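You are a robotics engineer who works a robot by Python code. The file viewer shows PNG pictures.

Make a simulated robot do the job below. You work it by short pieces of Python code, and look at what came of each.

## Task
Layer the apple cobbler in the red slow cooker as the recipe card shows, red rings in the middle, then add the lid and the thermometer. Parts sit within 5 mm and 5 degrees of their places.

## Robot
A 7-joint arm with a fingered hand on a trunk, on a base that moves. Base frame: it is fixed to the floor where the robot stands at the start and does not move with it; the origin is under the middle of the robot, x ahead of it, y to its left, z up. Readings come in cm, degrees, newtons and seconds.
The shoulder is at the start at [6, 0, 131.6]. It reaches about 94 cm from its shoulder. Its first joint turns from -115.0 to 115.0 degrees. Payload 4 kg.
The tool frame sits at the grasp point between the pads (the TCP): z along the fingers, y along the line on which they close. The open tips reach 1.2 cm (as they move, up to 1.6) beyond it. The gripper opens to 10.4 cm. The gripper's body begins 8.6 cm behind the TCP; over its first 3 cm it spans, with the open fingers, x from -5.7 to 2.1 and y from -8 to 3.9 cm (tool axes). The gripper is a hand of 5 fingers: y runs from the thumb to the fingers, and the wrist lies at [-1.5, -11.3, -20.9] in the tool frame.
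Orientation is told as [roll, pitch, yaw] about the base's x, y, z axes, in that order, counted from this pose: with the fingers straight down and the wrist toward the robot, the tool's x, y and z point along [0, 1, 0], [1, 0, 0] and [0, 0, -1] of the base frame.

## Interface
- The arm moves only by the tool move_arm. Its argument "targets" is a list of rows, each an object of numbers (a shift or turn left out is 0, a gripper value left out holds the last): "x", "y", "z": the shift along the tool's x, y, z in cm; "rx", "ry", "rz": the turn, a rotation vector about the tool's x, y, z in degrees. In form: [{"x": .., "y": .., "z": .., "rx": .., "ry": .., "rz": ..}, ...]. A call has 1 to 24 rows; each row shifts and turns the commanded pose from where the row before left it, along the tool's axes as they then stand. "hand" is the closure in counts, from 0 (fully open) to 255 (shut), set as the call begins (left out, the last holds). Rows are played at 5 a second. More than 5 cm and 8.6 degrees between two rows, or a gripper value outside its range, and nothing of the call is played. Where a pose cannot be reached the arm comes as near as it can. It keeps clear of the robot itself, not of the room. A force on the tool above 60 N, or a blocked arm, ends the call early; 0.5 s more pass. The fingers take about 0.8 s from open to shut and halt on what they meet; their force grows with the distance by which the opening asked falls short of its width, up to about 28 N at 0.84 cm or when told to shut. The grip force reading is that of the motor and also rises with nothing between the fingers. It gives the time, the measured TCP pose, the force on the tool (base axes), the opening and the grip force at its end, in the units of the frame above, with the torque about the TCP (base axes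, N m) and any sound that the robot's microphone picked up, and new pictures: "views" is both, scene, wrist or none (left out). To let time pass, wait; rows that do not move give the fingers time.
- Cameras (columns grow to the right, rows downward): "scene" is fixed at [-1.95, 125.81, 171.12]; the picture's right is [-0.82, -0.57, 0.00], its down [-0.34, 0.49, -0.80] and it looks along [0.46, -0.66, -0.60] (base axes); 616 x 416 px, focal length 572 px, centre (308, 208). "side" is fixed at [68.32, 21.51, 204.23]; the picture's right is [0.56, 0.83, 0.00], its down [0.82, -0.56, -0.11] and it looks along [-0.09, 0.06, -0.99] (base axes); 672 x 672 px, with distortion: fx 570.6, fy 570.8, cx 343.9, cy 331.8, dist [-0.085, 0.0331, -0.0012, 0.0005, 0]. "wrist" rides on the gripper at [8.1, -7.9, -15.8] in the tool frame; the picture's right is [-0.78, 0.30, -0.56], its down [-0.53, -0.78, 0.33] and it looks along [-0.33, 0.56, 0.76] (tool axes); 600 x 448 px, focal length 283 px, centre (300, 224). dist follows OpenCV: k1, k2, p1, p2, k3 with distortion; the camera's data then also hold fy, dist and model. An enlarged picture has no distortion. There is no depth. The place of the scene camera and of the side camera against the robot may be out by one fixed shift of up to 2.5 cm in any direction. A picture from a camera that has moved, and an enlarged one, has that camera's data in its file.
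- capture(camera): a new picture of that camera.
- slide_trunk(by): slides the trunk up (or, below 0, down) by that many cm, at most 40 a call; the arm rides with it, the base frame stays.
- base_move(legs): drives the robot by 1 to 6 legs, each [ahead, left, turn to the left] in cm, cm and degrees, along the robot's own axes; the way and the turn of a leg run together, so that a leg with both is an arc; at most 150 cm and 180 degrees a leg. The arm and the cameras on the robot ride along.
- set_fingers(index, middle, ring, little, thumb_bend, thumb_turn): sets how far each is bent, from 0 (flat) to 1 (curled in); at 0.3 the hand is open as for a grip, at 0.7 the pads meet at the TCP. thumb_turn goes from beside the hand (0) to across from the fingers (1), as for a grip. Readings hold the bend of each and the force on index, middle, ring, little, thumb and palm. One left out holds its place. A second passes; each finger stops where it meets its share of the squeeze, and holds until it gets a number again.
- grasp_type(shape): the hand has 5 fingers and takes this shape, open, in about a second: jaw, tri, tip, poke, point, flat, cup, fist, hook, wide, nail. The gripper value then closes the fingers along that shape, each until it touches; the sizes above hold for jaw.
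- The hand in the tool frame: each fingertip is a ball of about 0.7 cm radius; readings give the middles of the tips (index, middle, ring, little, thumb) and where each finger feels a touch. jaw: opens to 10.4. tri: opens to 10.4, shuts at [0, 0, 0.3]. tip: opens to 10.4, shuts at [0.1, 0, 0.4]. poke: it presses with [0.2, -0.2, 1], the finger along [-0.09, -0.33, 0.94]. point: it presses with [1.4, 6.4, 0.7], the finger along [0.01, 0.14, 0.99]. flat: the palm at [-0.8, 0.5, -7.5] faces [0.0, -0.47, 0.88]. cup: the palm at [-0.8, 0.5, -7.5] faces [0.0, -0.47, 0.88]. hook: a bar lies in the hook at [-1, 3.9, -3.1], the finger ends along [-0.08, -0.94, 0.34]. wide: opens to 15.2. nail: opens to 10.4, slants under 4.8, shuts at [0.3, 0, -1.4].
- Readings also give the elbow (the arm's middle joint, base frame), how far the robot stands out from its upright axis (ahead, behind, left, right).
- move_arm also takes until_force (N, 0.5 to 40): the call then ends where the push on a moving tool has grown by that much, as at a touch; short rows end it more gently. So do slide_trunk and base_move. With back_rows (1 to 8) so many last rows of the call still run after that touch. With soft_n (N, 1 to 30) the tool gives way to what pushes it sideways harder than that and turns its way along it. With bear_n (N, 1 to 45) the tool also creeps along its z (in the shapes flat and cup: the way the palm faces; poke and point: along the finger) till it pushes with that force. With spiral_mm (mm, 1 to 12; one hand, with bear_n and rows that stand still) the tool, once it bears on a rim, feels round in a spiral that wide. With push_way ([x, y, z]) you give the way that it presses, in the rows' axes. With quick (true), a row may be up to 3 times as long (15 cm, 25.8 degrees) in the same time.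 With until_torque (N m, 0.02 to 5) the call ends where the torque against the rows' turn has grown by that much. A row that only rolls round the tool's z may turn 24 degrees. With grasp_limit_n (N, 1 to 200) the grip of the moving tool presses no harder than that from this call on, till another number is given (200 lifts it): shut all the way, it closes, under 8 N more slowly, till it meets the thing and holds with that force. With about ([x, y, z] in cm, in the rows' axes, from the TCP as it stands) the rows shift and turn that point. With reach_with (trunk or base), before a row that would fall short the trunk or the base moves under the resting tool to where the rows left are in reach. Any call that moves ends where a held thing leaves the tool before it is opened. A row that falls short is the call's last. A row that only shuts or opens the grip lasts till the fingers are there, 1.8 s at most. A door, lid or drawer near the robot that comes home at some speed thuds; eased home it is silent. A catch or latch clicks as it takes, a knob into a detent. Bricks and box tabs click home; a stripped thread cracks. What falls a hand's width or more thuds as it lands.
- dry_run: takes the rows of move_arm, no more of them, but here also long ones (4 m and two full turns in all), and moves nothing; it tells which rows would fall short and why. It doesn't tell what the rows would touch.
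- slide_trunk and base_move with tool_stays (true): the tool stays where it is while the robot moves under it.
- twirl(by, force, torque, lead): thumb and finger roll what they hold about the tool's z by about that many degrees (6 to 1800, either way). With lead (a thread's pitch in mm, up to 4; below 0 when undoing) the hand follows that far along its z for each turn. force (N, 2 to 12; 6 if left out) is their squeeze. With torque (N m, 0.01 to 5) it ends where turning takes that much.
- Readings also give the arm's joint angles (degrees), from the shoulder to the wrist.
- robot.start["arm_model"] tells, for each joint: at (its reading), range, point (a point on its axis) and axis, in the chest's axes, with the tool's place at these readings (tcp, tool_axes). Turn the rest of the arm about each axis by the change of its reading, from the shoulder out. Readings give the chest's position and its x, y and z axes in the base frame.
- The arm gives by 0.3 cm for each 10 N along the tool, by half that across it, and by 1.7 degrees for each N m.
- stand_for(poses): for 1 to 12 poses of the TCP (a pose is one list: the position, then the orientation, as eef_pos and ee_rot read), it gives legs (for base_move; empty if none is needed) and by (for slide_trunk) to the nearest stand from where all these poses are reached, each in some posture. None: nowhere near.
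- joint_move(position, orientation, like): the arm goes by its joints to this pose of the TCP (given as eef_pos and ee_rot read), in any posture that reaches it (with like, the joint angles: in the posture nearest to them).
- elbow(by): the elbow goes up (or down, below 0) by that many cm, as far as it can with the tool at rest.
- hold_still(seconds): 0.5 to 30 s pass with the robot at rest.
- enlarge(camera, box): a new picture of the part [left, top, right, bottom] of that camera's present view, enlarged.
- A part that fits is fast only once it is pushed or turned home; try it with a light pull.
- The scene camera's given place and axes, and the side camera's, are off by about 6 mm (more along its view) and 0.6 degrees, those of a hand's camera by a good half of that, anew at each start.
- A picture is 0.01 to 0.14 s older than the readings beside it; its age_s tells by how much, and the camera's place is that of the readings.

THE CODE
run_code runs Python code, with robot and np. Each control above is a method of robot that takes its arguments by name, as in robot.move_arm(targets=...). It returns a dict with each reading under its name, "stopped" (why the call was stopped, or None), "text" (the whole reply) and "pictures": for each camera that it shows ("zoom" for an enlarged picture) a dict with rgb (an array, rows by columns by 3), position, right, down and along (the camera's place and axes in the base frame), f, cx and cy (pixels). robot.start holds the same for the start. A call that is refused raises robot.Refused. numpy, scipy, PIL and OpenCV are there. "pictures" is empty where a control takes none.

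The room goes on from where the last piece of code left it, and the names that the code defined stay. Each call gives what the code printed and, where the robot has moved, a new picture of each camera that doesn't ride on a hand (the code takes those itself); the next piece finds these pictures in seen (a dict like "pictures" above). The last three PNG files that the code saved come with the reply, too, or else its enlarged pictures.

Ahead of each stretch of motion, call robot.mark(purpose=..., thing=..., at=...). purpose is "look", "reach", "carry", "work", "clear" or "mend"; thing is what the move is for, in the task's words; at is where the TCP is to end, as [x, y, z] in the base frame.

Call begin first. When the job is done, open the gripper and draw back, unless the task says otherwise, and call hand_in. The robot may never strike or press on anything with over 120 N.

Request:
begin()

```text
The code runs in /workdir/runs/start0.
t: 0.0
eef_pos: [46.57, -9.15, 115.78]
ee_rot: [0.0, 0.1, 0.0]
wrist_force: [-0.7, -0.8, -0.1]
moment: [-0.02, -0.03, 0.0]
opening: 10.37
finger_force: 0.0
shape: jaw
bend: [0.3, 0.3, 0.3, 0.3, 0.3, 0.97]
finger forces: [0.1, 0.1, 0.0, 0.0, 0.0, 0.0]
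fingertips: [[0.61, 5.85, 0.27], [-1.18, 5.88, 0.45], [-2.74, 5.9, -0.01], [-4.37, 5.66, -1.93], [-0.03, -5.91, 0.17]]
joint angles: [17.0, 17.4, -3.5, 126.6, -92.9, -12.9, 77.1]
elbow: [15.91, -3.15, 164.8]
trunk travel left (down, up): [-89.6, 9.4]
robot x, y, heading: [0.19, -0.17, -0.1]
stands out: [54.2, 27.6, 27.6, 27.6]
chest position: [0.05, 0.01, 131.61]
chest axes: [[1.0, 0.0, -0.001], [0.0, 1.0, -0.0003], [0.001, 0.0003, 1.0]]
at 0 s; pictures: scene, side
```

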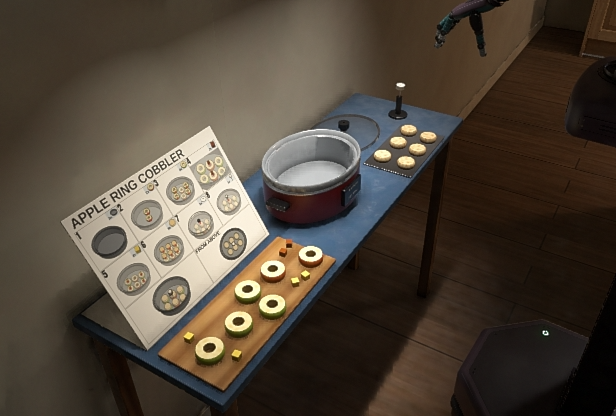

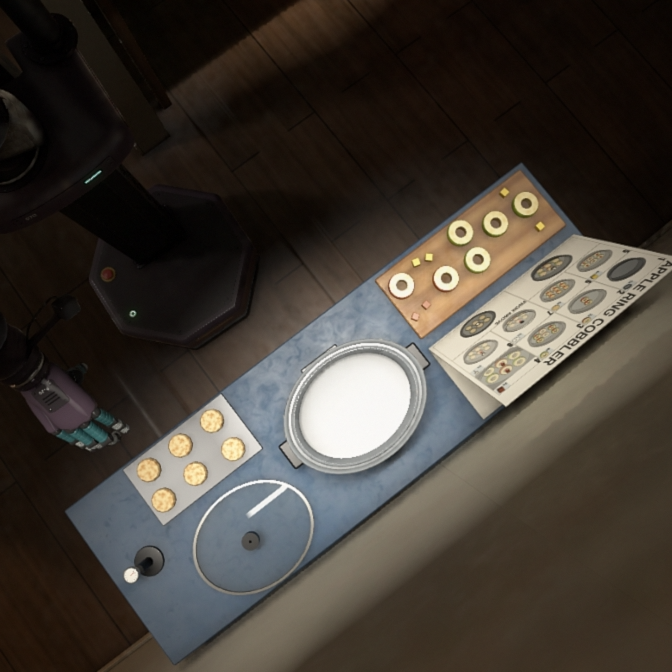

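```python
from PIL import Image
import cv2, json
print(robot.start.keys())
print(robot.start["arm_model"])
for k,v in robot.start["pictures"].items():
    print(k,{a:b for a,b in v.items() if a!='rgb'})
r=robot.enlarge(camera="scene",box=[55,115,275,355])
print(r['text'])
z=r['pictures']['zoom']; print({a:b for a,b in z.items() if a!='rgb'}, z['rgb'].shape)
Image.fromarray(z['rgb']).save('a.png')
r=robot.enlarge(camera="side",box=[425,225,672,420])
z=r['pictures']['zoom']; print({a:b for a,b in z.items() if a!='rgb'}, z['rgb'].shape)
Image.fromarray(z['rgb']).save('b.png')
```

```text
dict_keys(['stopped', 'text', 't', 'eef_pos', 'ee_rot', 'wrist_force', 'moment', 'opening', 'finger_force', 'shape', 'bend', 'finger forces', 'fingertips', 'joint angles', 'elbow', 'trunk travel left (down, up)', 'robot x, y, heading', 'stands out', 'chest position', 'chest axes', 'pictures', 'arm_model'])
{'at': [16.98, 17.36, -3.52, 126.64, -92.87, -12.95, 77.09], 'range': [[-112.0, 112.0], [-18.0, 155.0], [-147.0, 147.0], [2.0, 152.0], [-164.0, 164.0], [-115.0, 115.0], [-172.0, 172.0]], 'point': [[5.88, -0.04, -9.98], [5.87, -0.04, 0.02], [8.85, -0.96, 10.04], [15.82, -3.1, 33.43], [21.95, -5.54, 24.38], [34.97, -10.73, 5.15], [39.19, -10.73, -0.43]], 'axis': [[0.001, 0.0003, -1.0], [0.292, 0.9564, 0.0006], [0.2843, -0.0874, 0.9547], [0.3474, 0.9375, -0.0176], [0.5473, -0.218, -0.808], [-0.7778, 0.2238, -0.5873], [0.6026, 0.0003, -0.798]], 'slides': [False, False, False, False, False, False, False], 'tcp': [46.34, -9.22, -15.76], 'tool_axes': [[0.0001, 1.0, 0.0005], [1.0, -0.0001, 0.001], [0.001, 0.0005, -1.0]]}
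scene {'position': array([ -1.95, 125.81, 171.12]), 'right': array([-0.8226, -0.5686,  0.    ]), 'down': array([-0.339 ,  0.4904, -0.8029]), 'along': array([ 0.4565, -0.6604, -0.5962]), 'f': 571.5, 'cx': 308.0, 'cy': 208.0, 'age_s': 0.093}
wrist {'position': array([ 38.81,  -1.06, 131.62]), 'right': array([ 0.2977, -0.7752,  0.5571]), 'down': array([-0.7769, -0.5359, -0.3306]), 'along': array([ 0.5549, -0.3344, -0.7617]), 'f': 283.1, 'cx': 300.0, 'cy': 224.0, 'age_s': 0.013}
side {'position': array([ 68.32,  21.51, 204.23]), 'right': array([0.5639, 0.8259, 0.    ]), 'down': array([ 0.8204, -0.5602, -0.1145]), 'along': array([-0.0946,  0.0646, -0.9934]), 'f': 570.6, 'cx': 343.9, 'cy': 331.8, 'fy': 570.8, 'dist': array([-0.085 ,  0.0331, -0.0012,  0.0005,  0.    ]), 'model': 'radial', 'age_s': 0.114}
1.73 times; it has an f, cx and cy of its own
{'position': array([ -1.95, 125.81, 171.12]), 'right': array([-0.8226, -0.5686,  0.    ]), 'down': array([-0.339 ,  0.4904, -0.8029]), 'along': array([ 0.4565, -0.6604, -0.5962]), 'f': 990.6, 'cx': 533.9, 'cy': 161.2, 'age_s': 0.093} (416, 616, 3)
{'position': array([ 68.32,  21.51, 204.23]), 'right': array([0.5639, 0.8259, 0.    ]), 'down': array([ 0.8204, -0.5602, -0.1145]), 'along': array([-0.0946,  0.0646, -0.9934]), 'f': 1498.6, 'cx': -213.4, 'cy': 360.3, 'age_s': 0.114} (672, 672, 3)
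at 0 s; pictures: a.png, b.png
```

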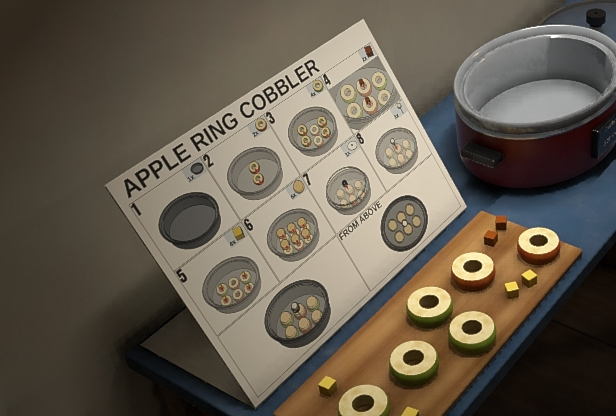

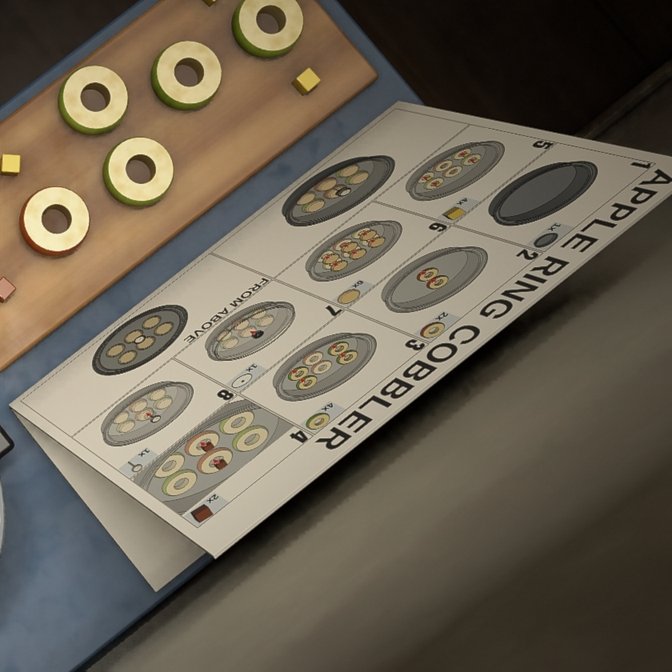

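```python
def cam(p): return {k:v for k,v in p.items()}
def ray(c,u,v):
    f=c['f']; fy=c.get('fy',f)
    if 'dist' in c and c['dist'] is not None and np.any(c['dist']):
        K=np.array([[f,0,c['cx']],[0,fy,c['cy']],[0,0,1]])
        x,y=cv2.undistortPoints(np.array([[[u,v]]],float),K,np.array(c['dist'],float))[0,0]
    else:
        x=(u-c['cx'])/f; y=(v-c['cy'])/fy
    d=np.array(c['right'])*x+np.array(c['down'])*y+np.array(c['along'])
    return np.array(c['position'],float), d/np.linalg.norm(d)
def proj(c,P):
    P=np.asarray(P,float); d=P-np.array(c['position'])
    z=d@np.array(c['along']); x=d@np.array(c['right'])/z; y=d@np.array(c['down'])/z
    f=c['f']; fy=c.get('fy',f)
    if 'dist' in c and c['dist'] is not None and np.any(c['dist']):
        k1,k2,p1,p2,k3=c['dist']; r2=x*x+y*y; rad=1+k1*r2+k2*r2*r2+k3*r2**3
        x,y=x*rad+2*p1*x*y+p2*(r2+2*x*x), y*rad+p1*(r2+2*y*y)+2*p2*x*y
    return np.stack([f*x+c['cx'],fy*y+c['cy']],-1)
def onz(c,u,v,z):
    o,d=ray(c,u,v); return o+d*(z-o[2])/d[2]
def tri(*obs):
    A=np.zeros((3,3));b=np.zeros(3);rs=[]
    for c,u,v in obs:
        o,d=ray(c,u,v); M=np.eye(3)-np.outer(d,d); A+=M;b+=M@o;rs.append((o,M))
    P=np.linalg.solve(A,b)
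    return P,[round(float(np.linalg.norm(M@(P-o))),2) for o,M in rs]
S0=robot.start['pictures']['scene']; T0=robot.start['pictures']['side']; W0=robot.start['pictures']['wrist']
def zoom(camera,box):
    return robot.enlarge(camera=camera,box=[int(b) for b in box])['pictures']['zoom']
def save(n,img): Image.fromarray(np.asarray(img).astype(np.uint8)).save(n)
# card corners
for nm,a,b in [('TR',(211,126),(504,407)),('BR',(268,235),(429,347)),('BL',(147,349),(575,235))]:
    print(nm,tri((S0,*a),(T0,*b)))
Zs=[]
for y in range(115,350,55):
    for x in range(55,275,80):
        Zs.append(zoom('scene',[x,y,x+102,y+69]))
Zt=[]
for y in range(225,400,85):
    for x in range(420,600,70):
        x=min(x,560)
        Zt.append(zoom('side',[x,y,x+112,y+112]))
print(Zs[0]['f'],Zt[0]['f'])
save('w.png',W0['rgb'])
```

```text
TR (array([ 84.20560653,  42.32595535, 107.63786723]), [0.95, 0.95])
BR (array([68.96805467, 42.199445  , 81.90852333]), [0.94, 0.94])
BL (array([67.04651645, 83.6366762 , 81.82217976]), [1.04, 1.04])
3445.4 3363.4
at 0 s; pictures: w.png
```

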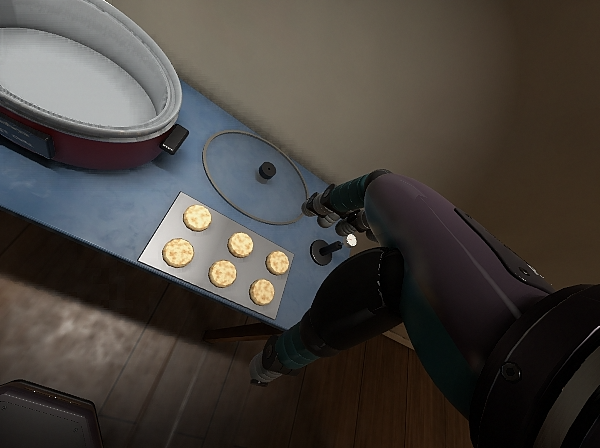

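```python
def mosaic(Zl,Pts):
    H,W=Pts.shape[:2]; out=np.zeros((H,W,3)); wt=np.zeros((H,W))
    for z in Zl:
        uv=proj(z,Pts.reshape(-1,3)).reshape(H,W,2).astype(np.float32)-0.5
        h,w=z['rgb'].shape[:2]
        m=np.clip(np.minimum(np.minimum(uv[...,0],w-1-uv[...,0]),np.minimum(uv[...,1],h-1-uv[...,1])),0,40)
        out+=cv2.remap(z['rgb'],uv[...,0],uv[...,1],cv2.INTER_CUBIC)*m[...,None]; wt+=m
    return np.clip(out/np.maximum(wt,1e-6)[...,None],0,255).astype(np.uint8)
TR=np.array([84.2,42.3,107.6]);BR=np.array([68.97,42.2,81.9]);BL=np.array([67.05,83.6,81.8])
ex=(BR-BL);ey=(BR-TR);TL=BL-ey
W,H=1700,1230
a,b=np.meshgrid(np.linspace(-.03,1.03,W),np.linspace(-.03,1.03,H))
Pts=TL+a[...,None]*ex+b[...,None]*ey
cardS=mosaic(Zs,Pts);cardT=mosaic(Zt,Pts)
save('a.png',np.clip(cardS*1.4,0,255));save('b.png',np.clip(cardT*1.4,0,255))
```

```text
at 0 s; pictures: a.png, b.png
```

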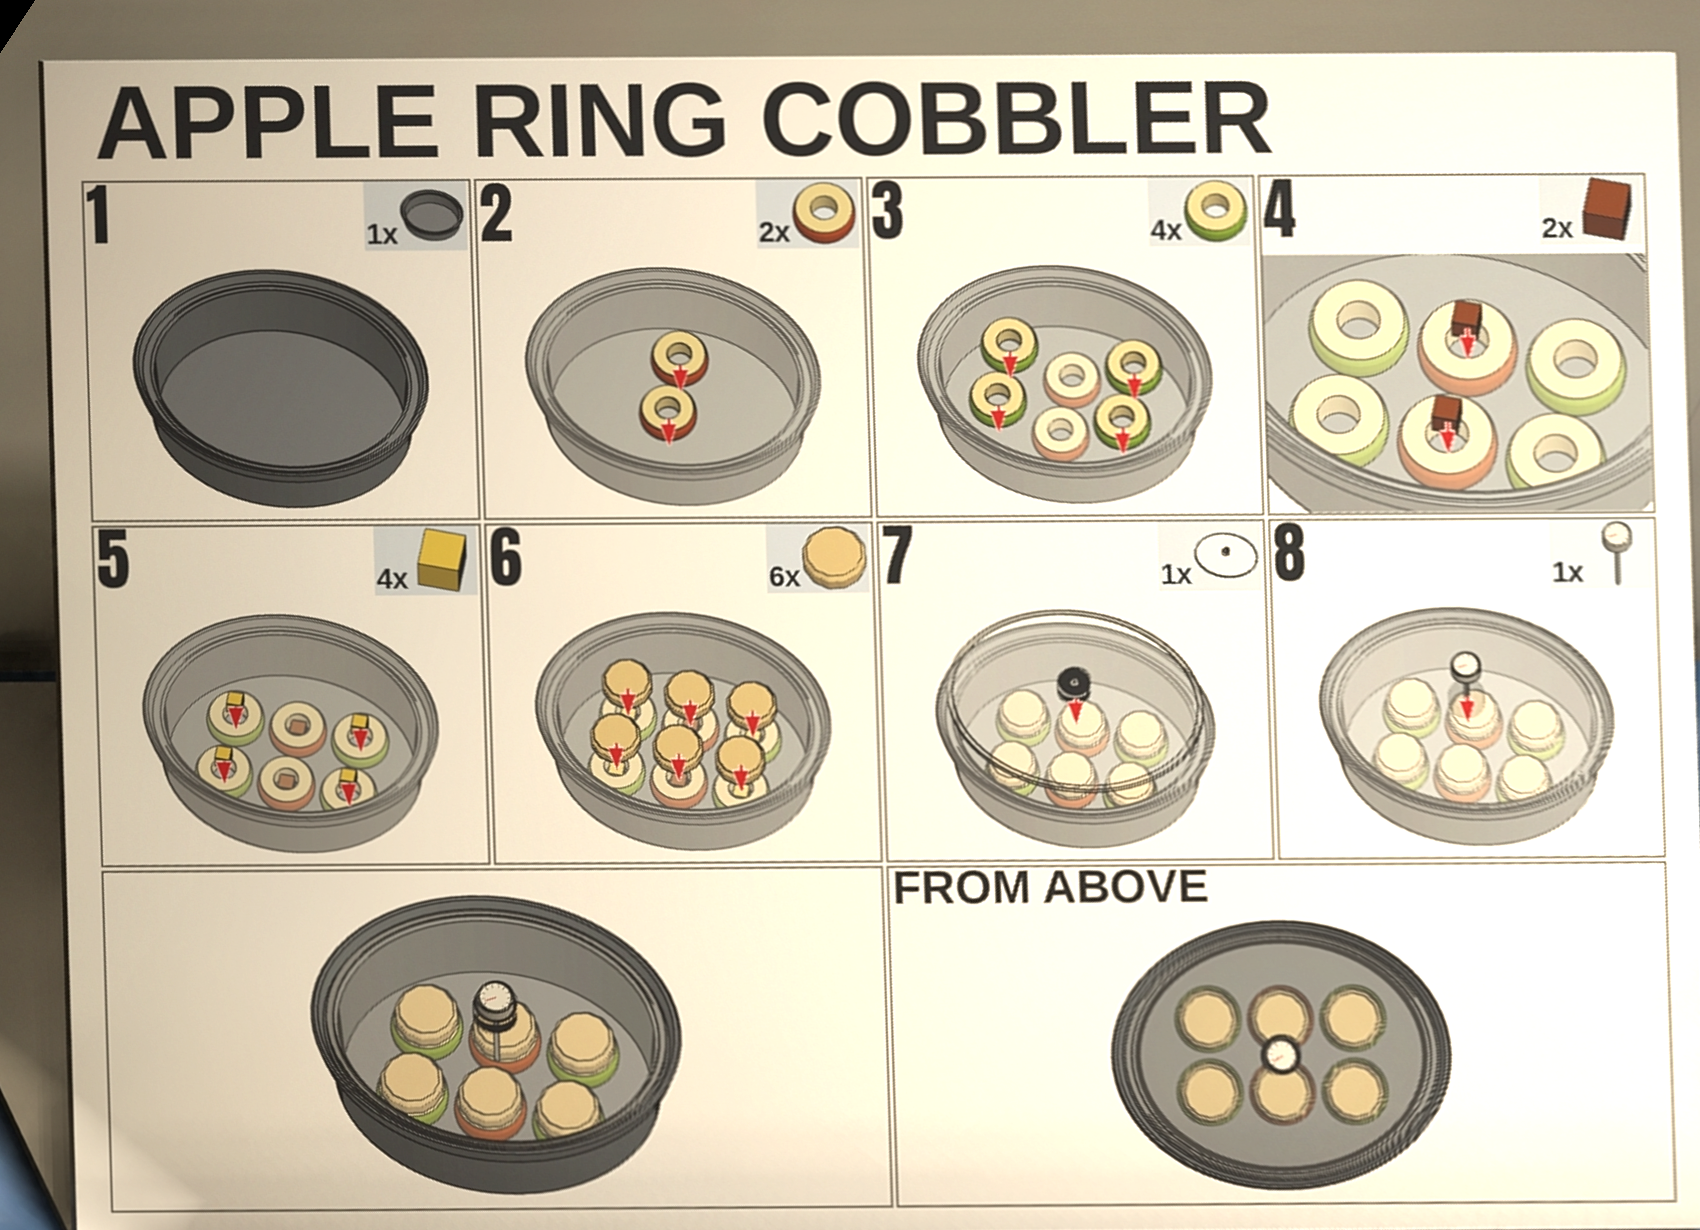

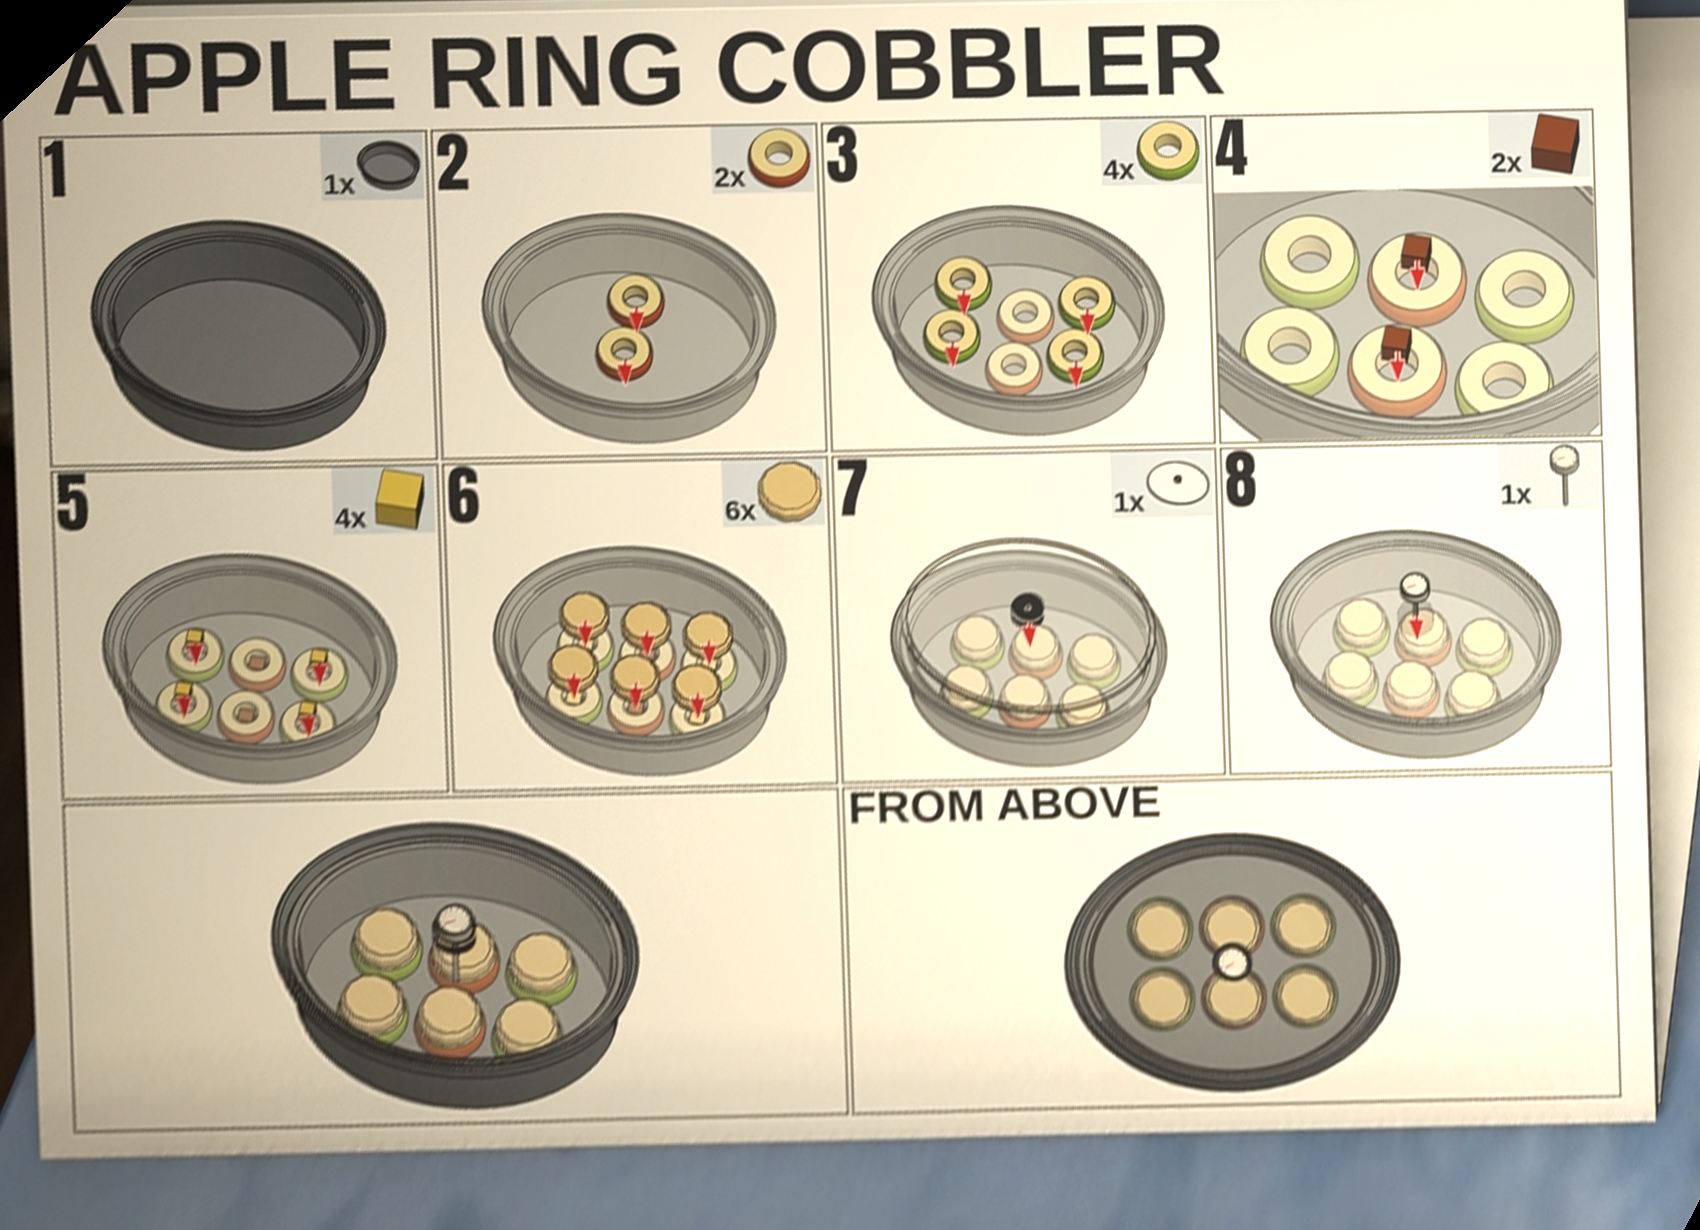

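```python
ZA={}
ZA['s_board']=zoom('scene',[150,230,345,400])
ZA['s_pot']=zoom('scene',[235,115,395,230])
ZA['s_right']=zoom('scene',[310,75,470,185])
for n,k in zip('abc',['s_board','s_pot','s_right']): save(n+'.png',cv2.resize(ZA[k]['rgb'],None,fx=2,fy=2,interpolation=cv2.INTER_CUBIC))
```

```text
at 0 s; pictures: a.png, b.png, c.png
```

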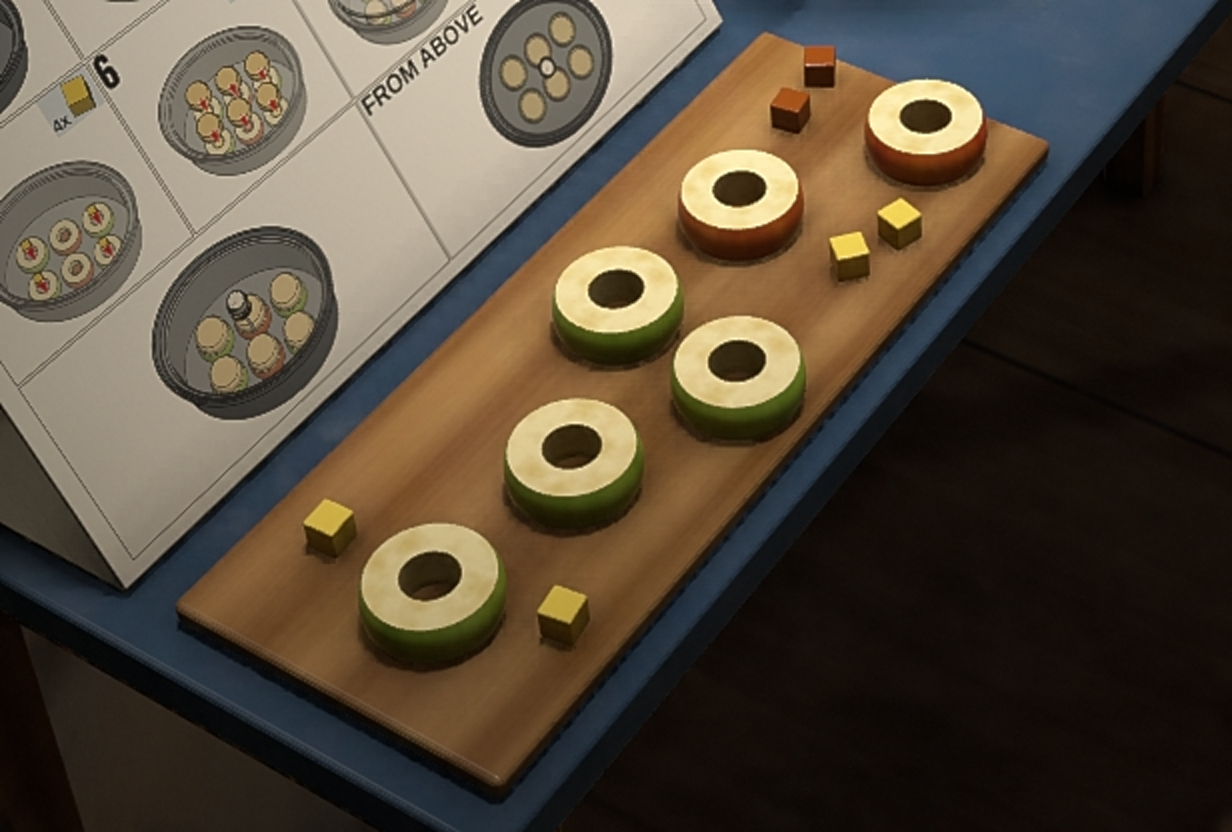

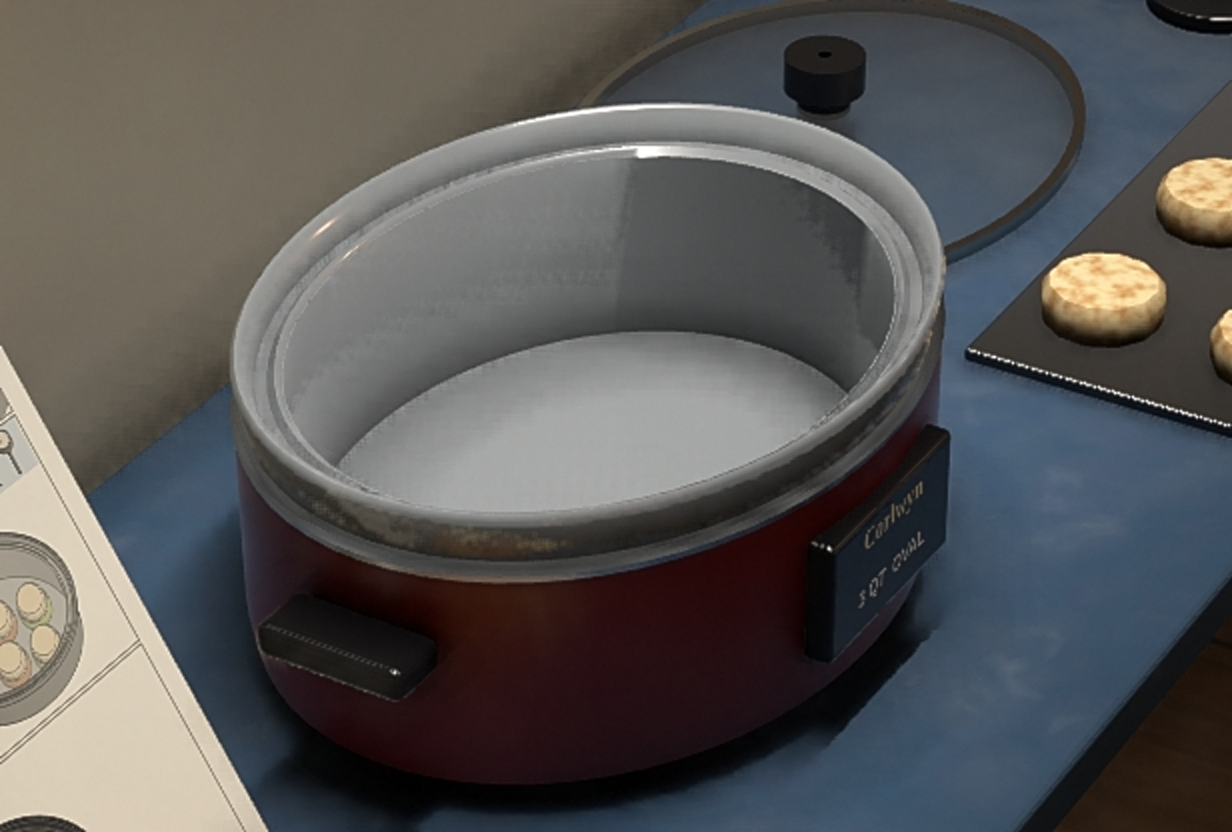

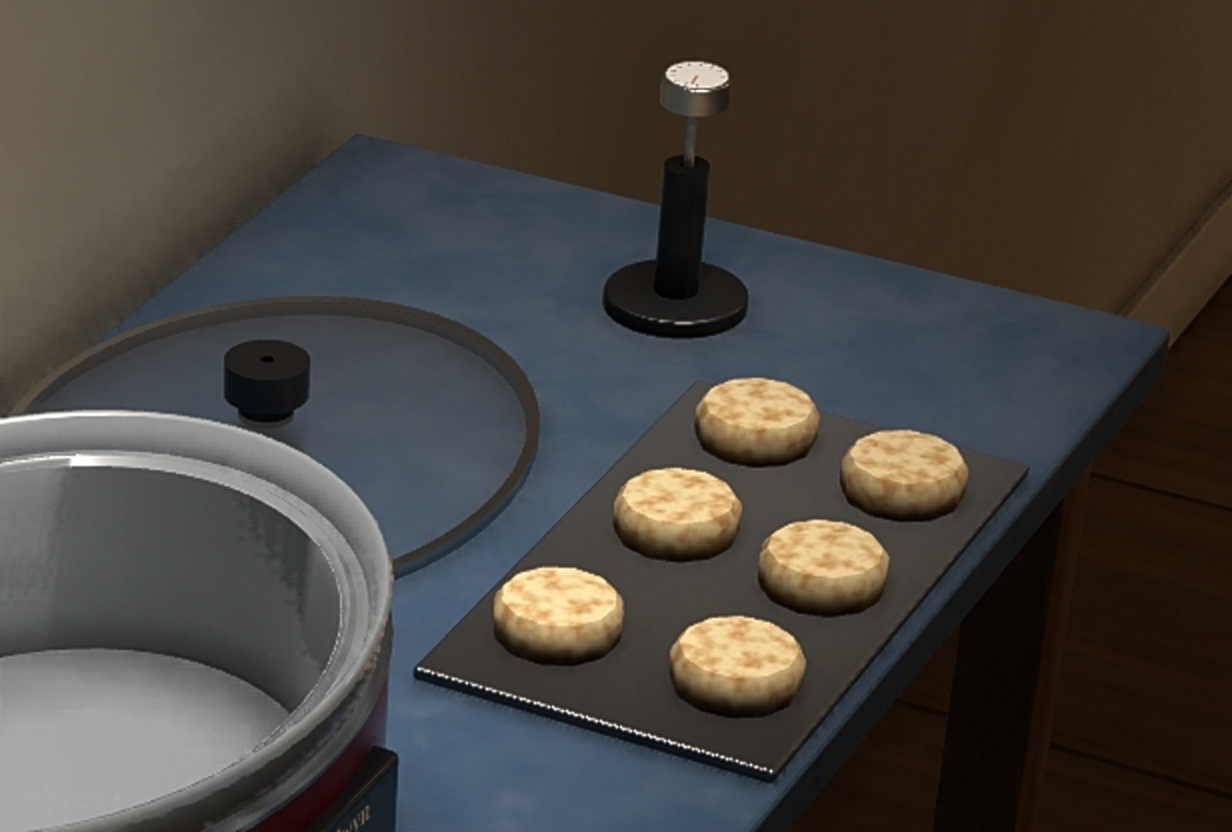

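```python
ZA['t_board']=zoom('side',[370,150,580,360])
ZA['t_pot']=zoom('side',[270,320,440,490])
ZA['t_right']=zoom('side',[60,385,340,665])
for n,k in zip('abc',['t_board','t_pot','t_right']): save(n+'.png',cv2.resize(ZA[k]['rgb'],None,fx=2,fy=2,interpolation=cv2.INTER_CUBIC))
```

```text
at 0 s; pictures: a.png, b.png, c.png
```

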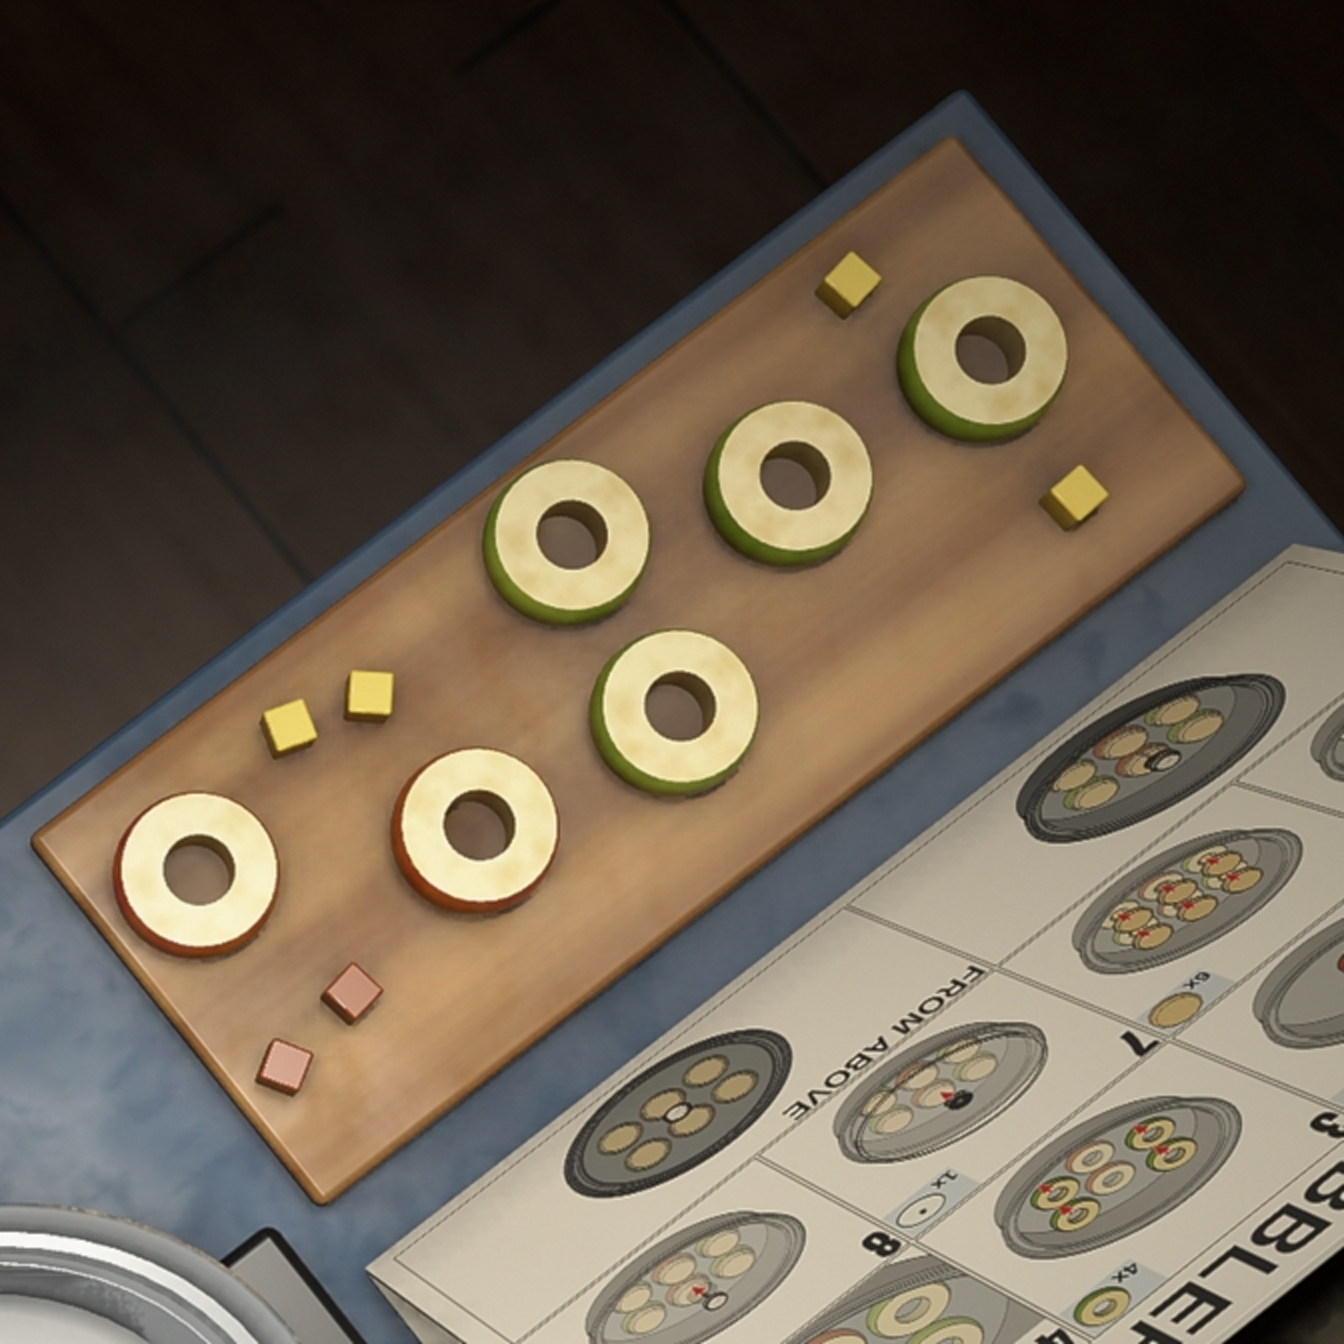

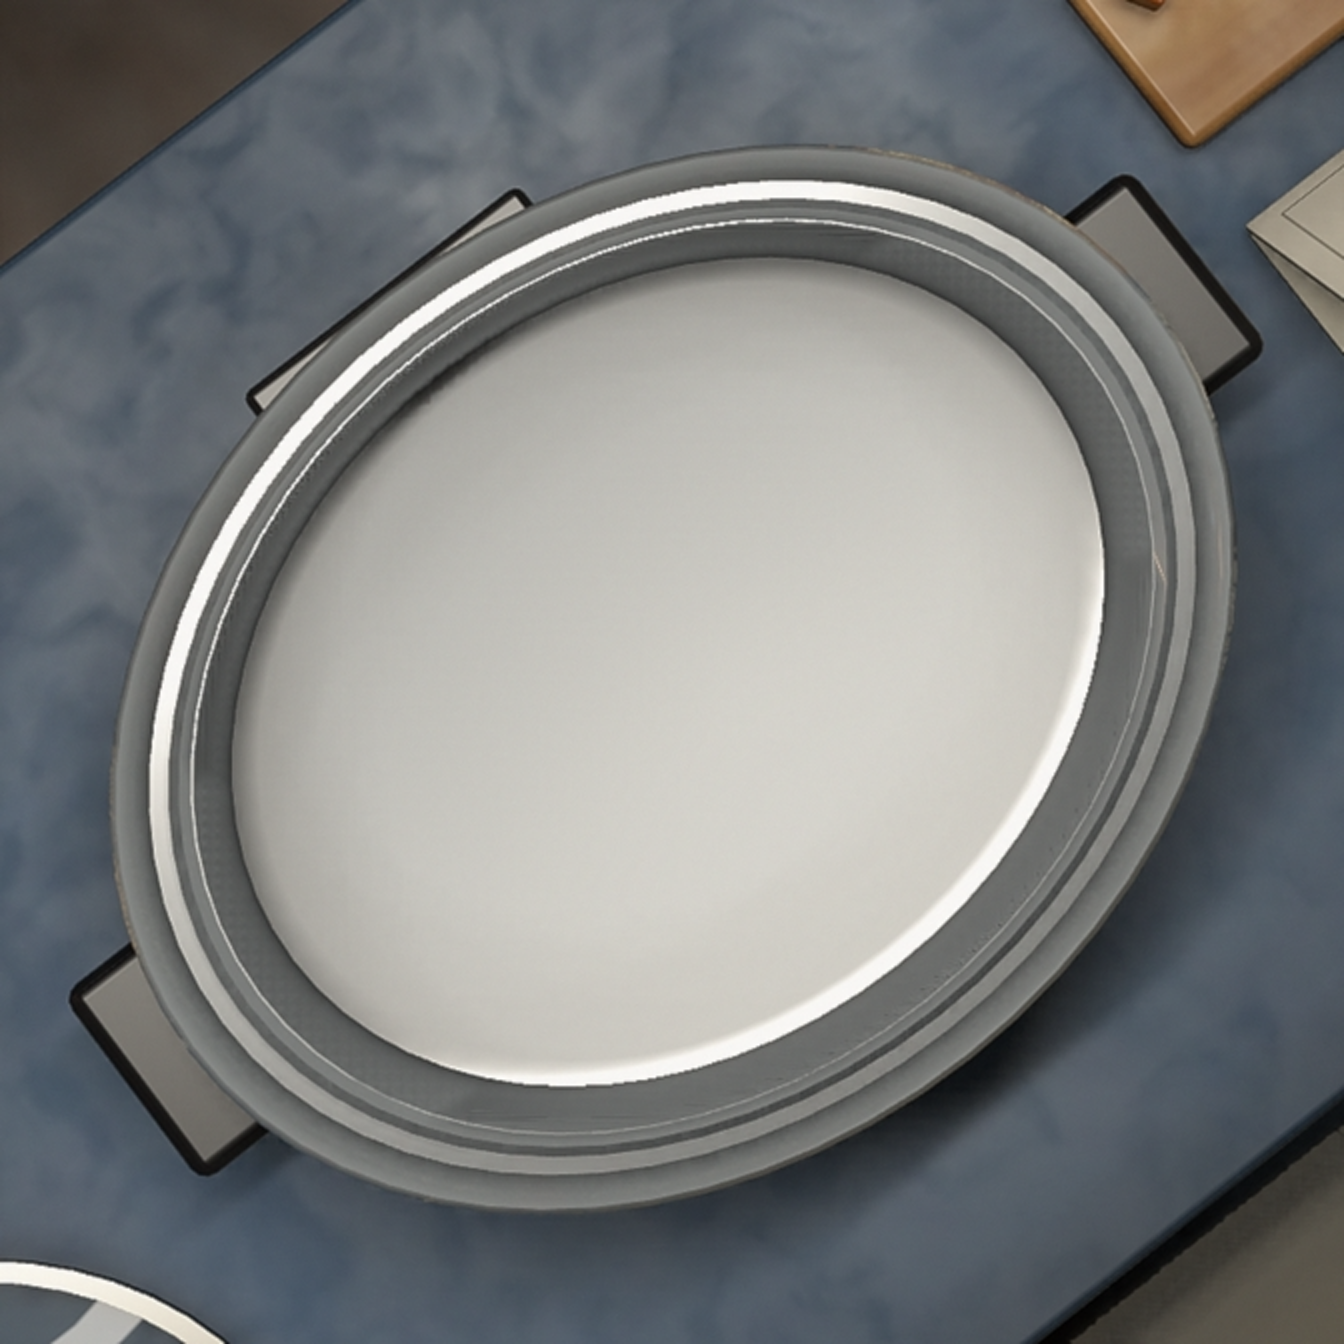

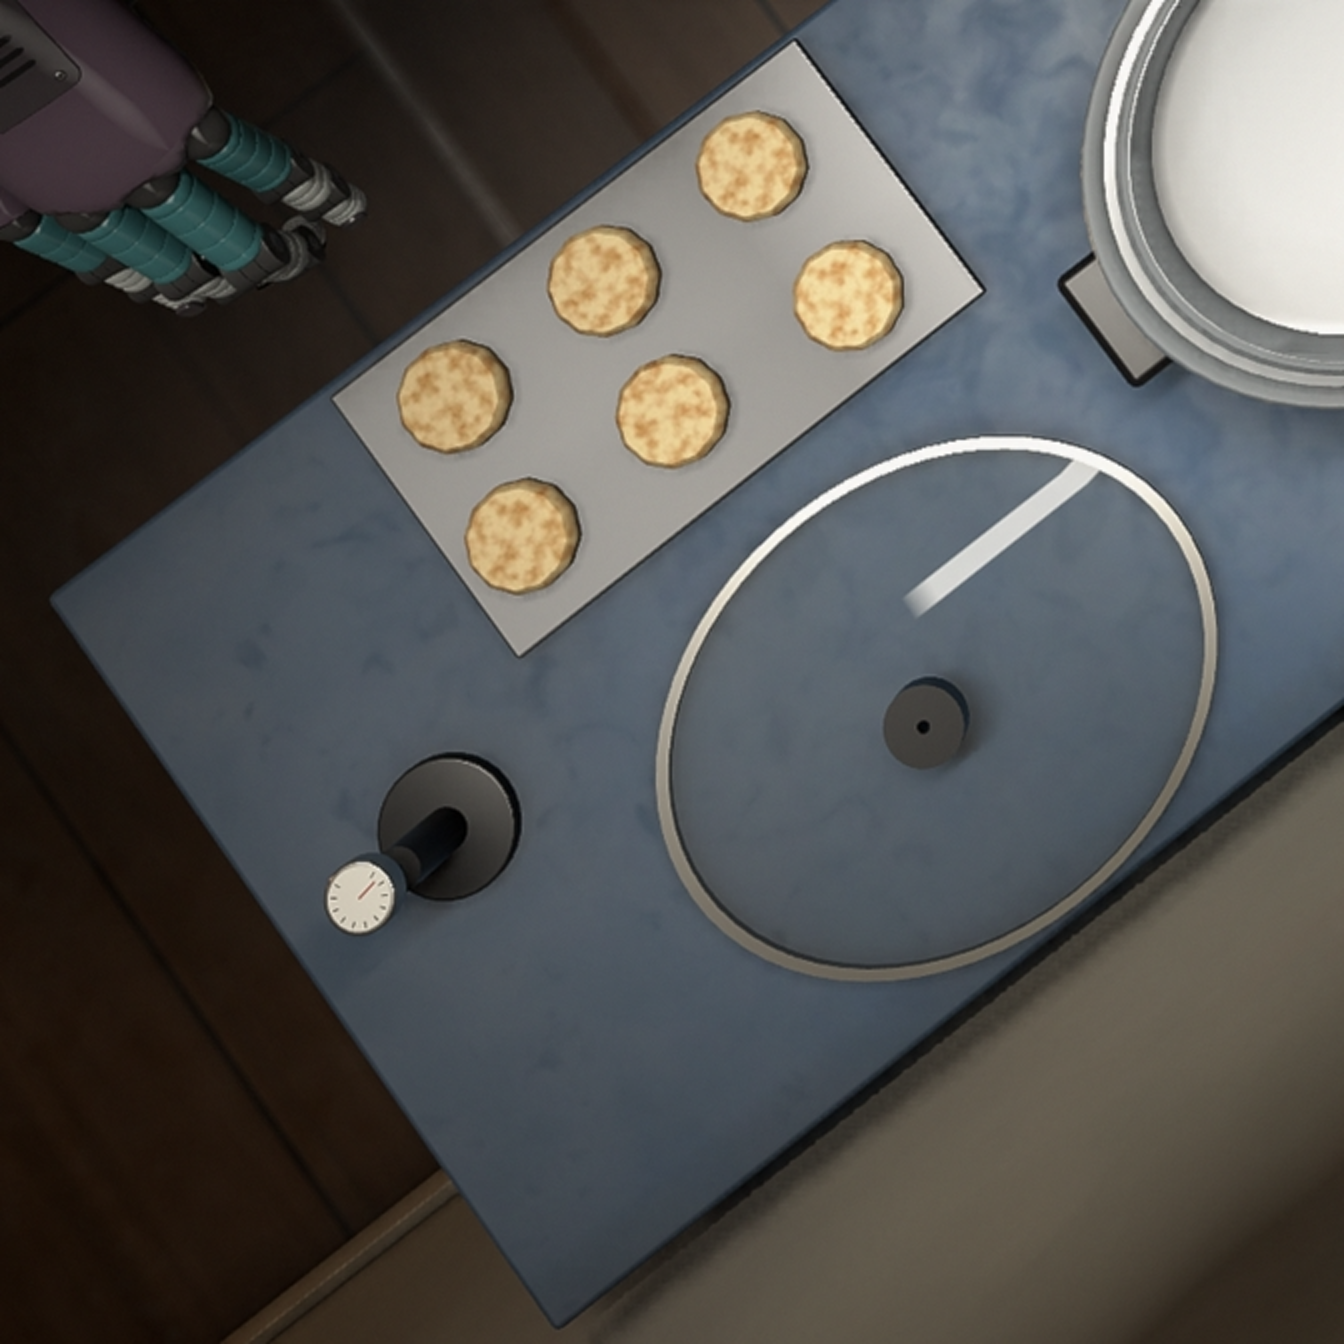

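```python
ZA['w_right']=zoom('wrist',[130,125,380,315])
ZA['w_pot']=zoom('wrist',[0,0,230,190])
ZA['s_hand']=zoom('scene',[410,0,520,74])
for n,k in zip('abc',['w_right','w_pot','s_hand']): save(n+'.png',cv2.resize(np.clip(ZA[k]['rgb']*(2.0 if k=='s_hand' else 1.2),0,255).astype(np.uint8),None,fx=2,fy=2,interpolation=cv2.INTER_CUBIC))
```

```text
at 0 s; pictures: a.png, b.png, c.png
```

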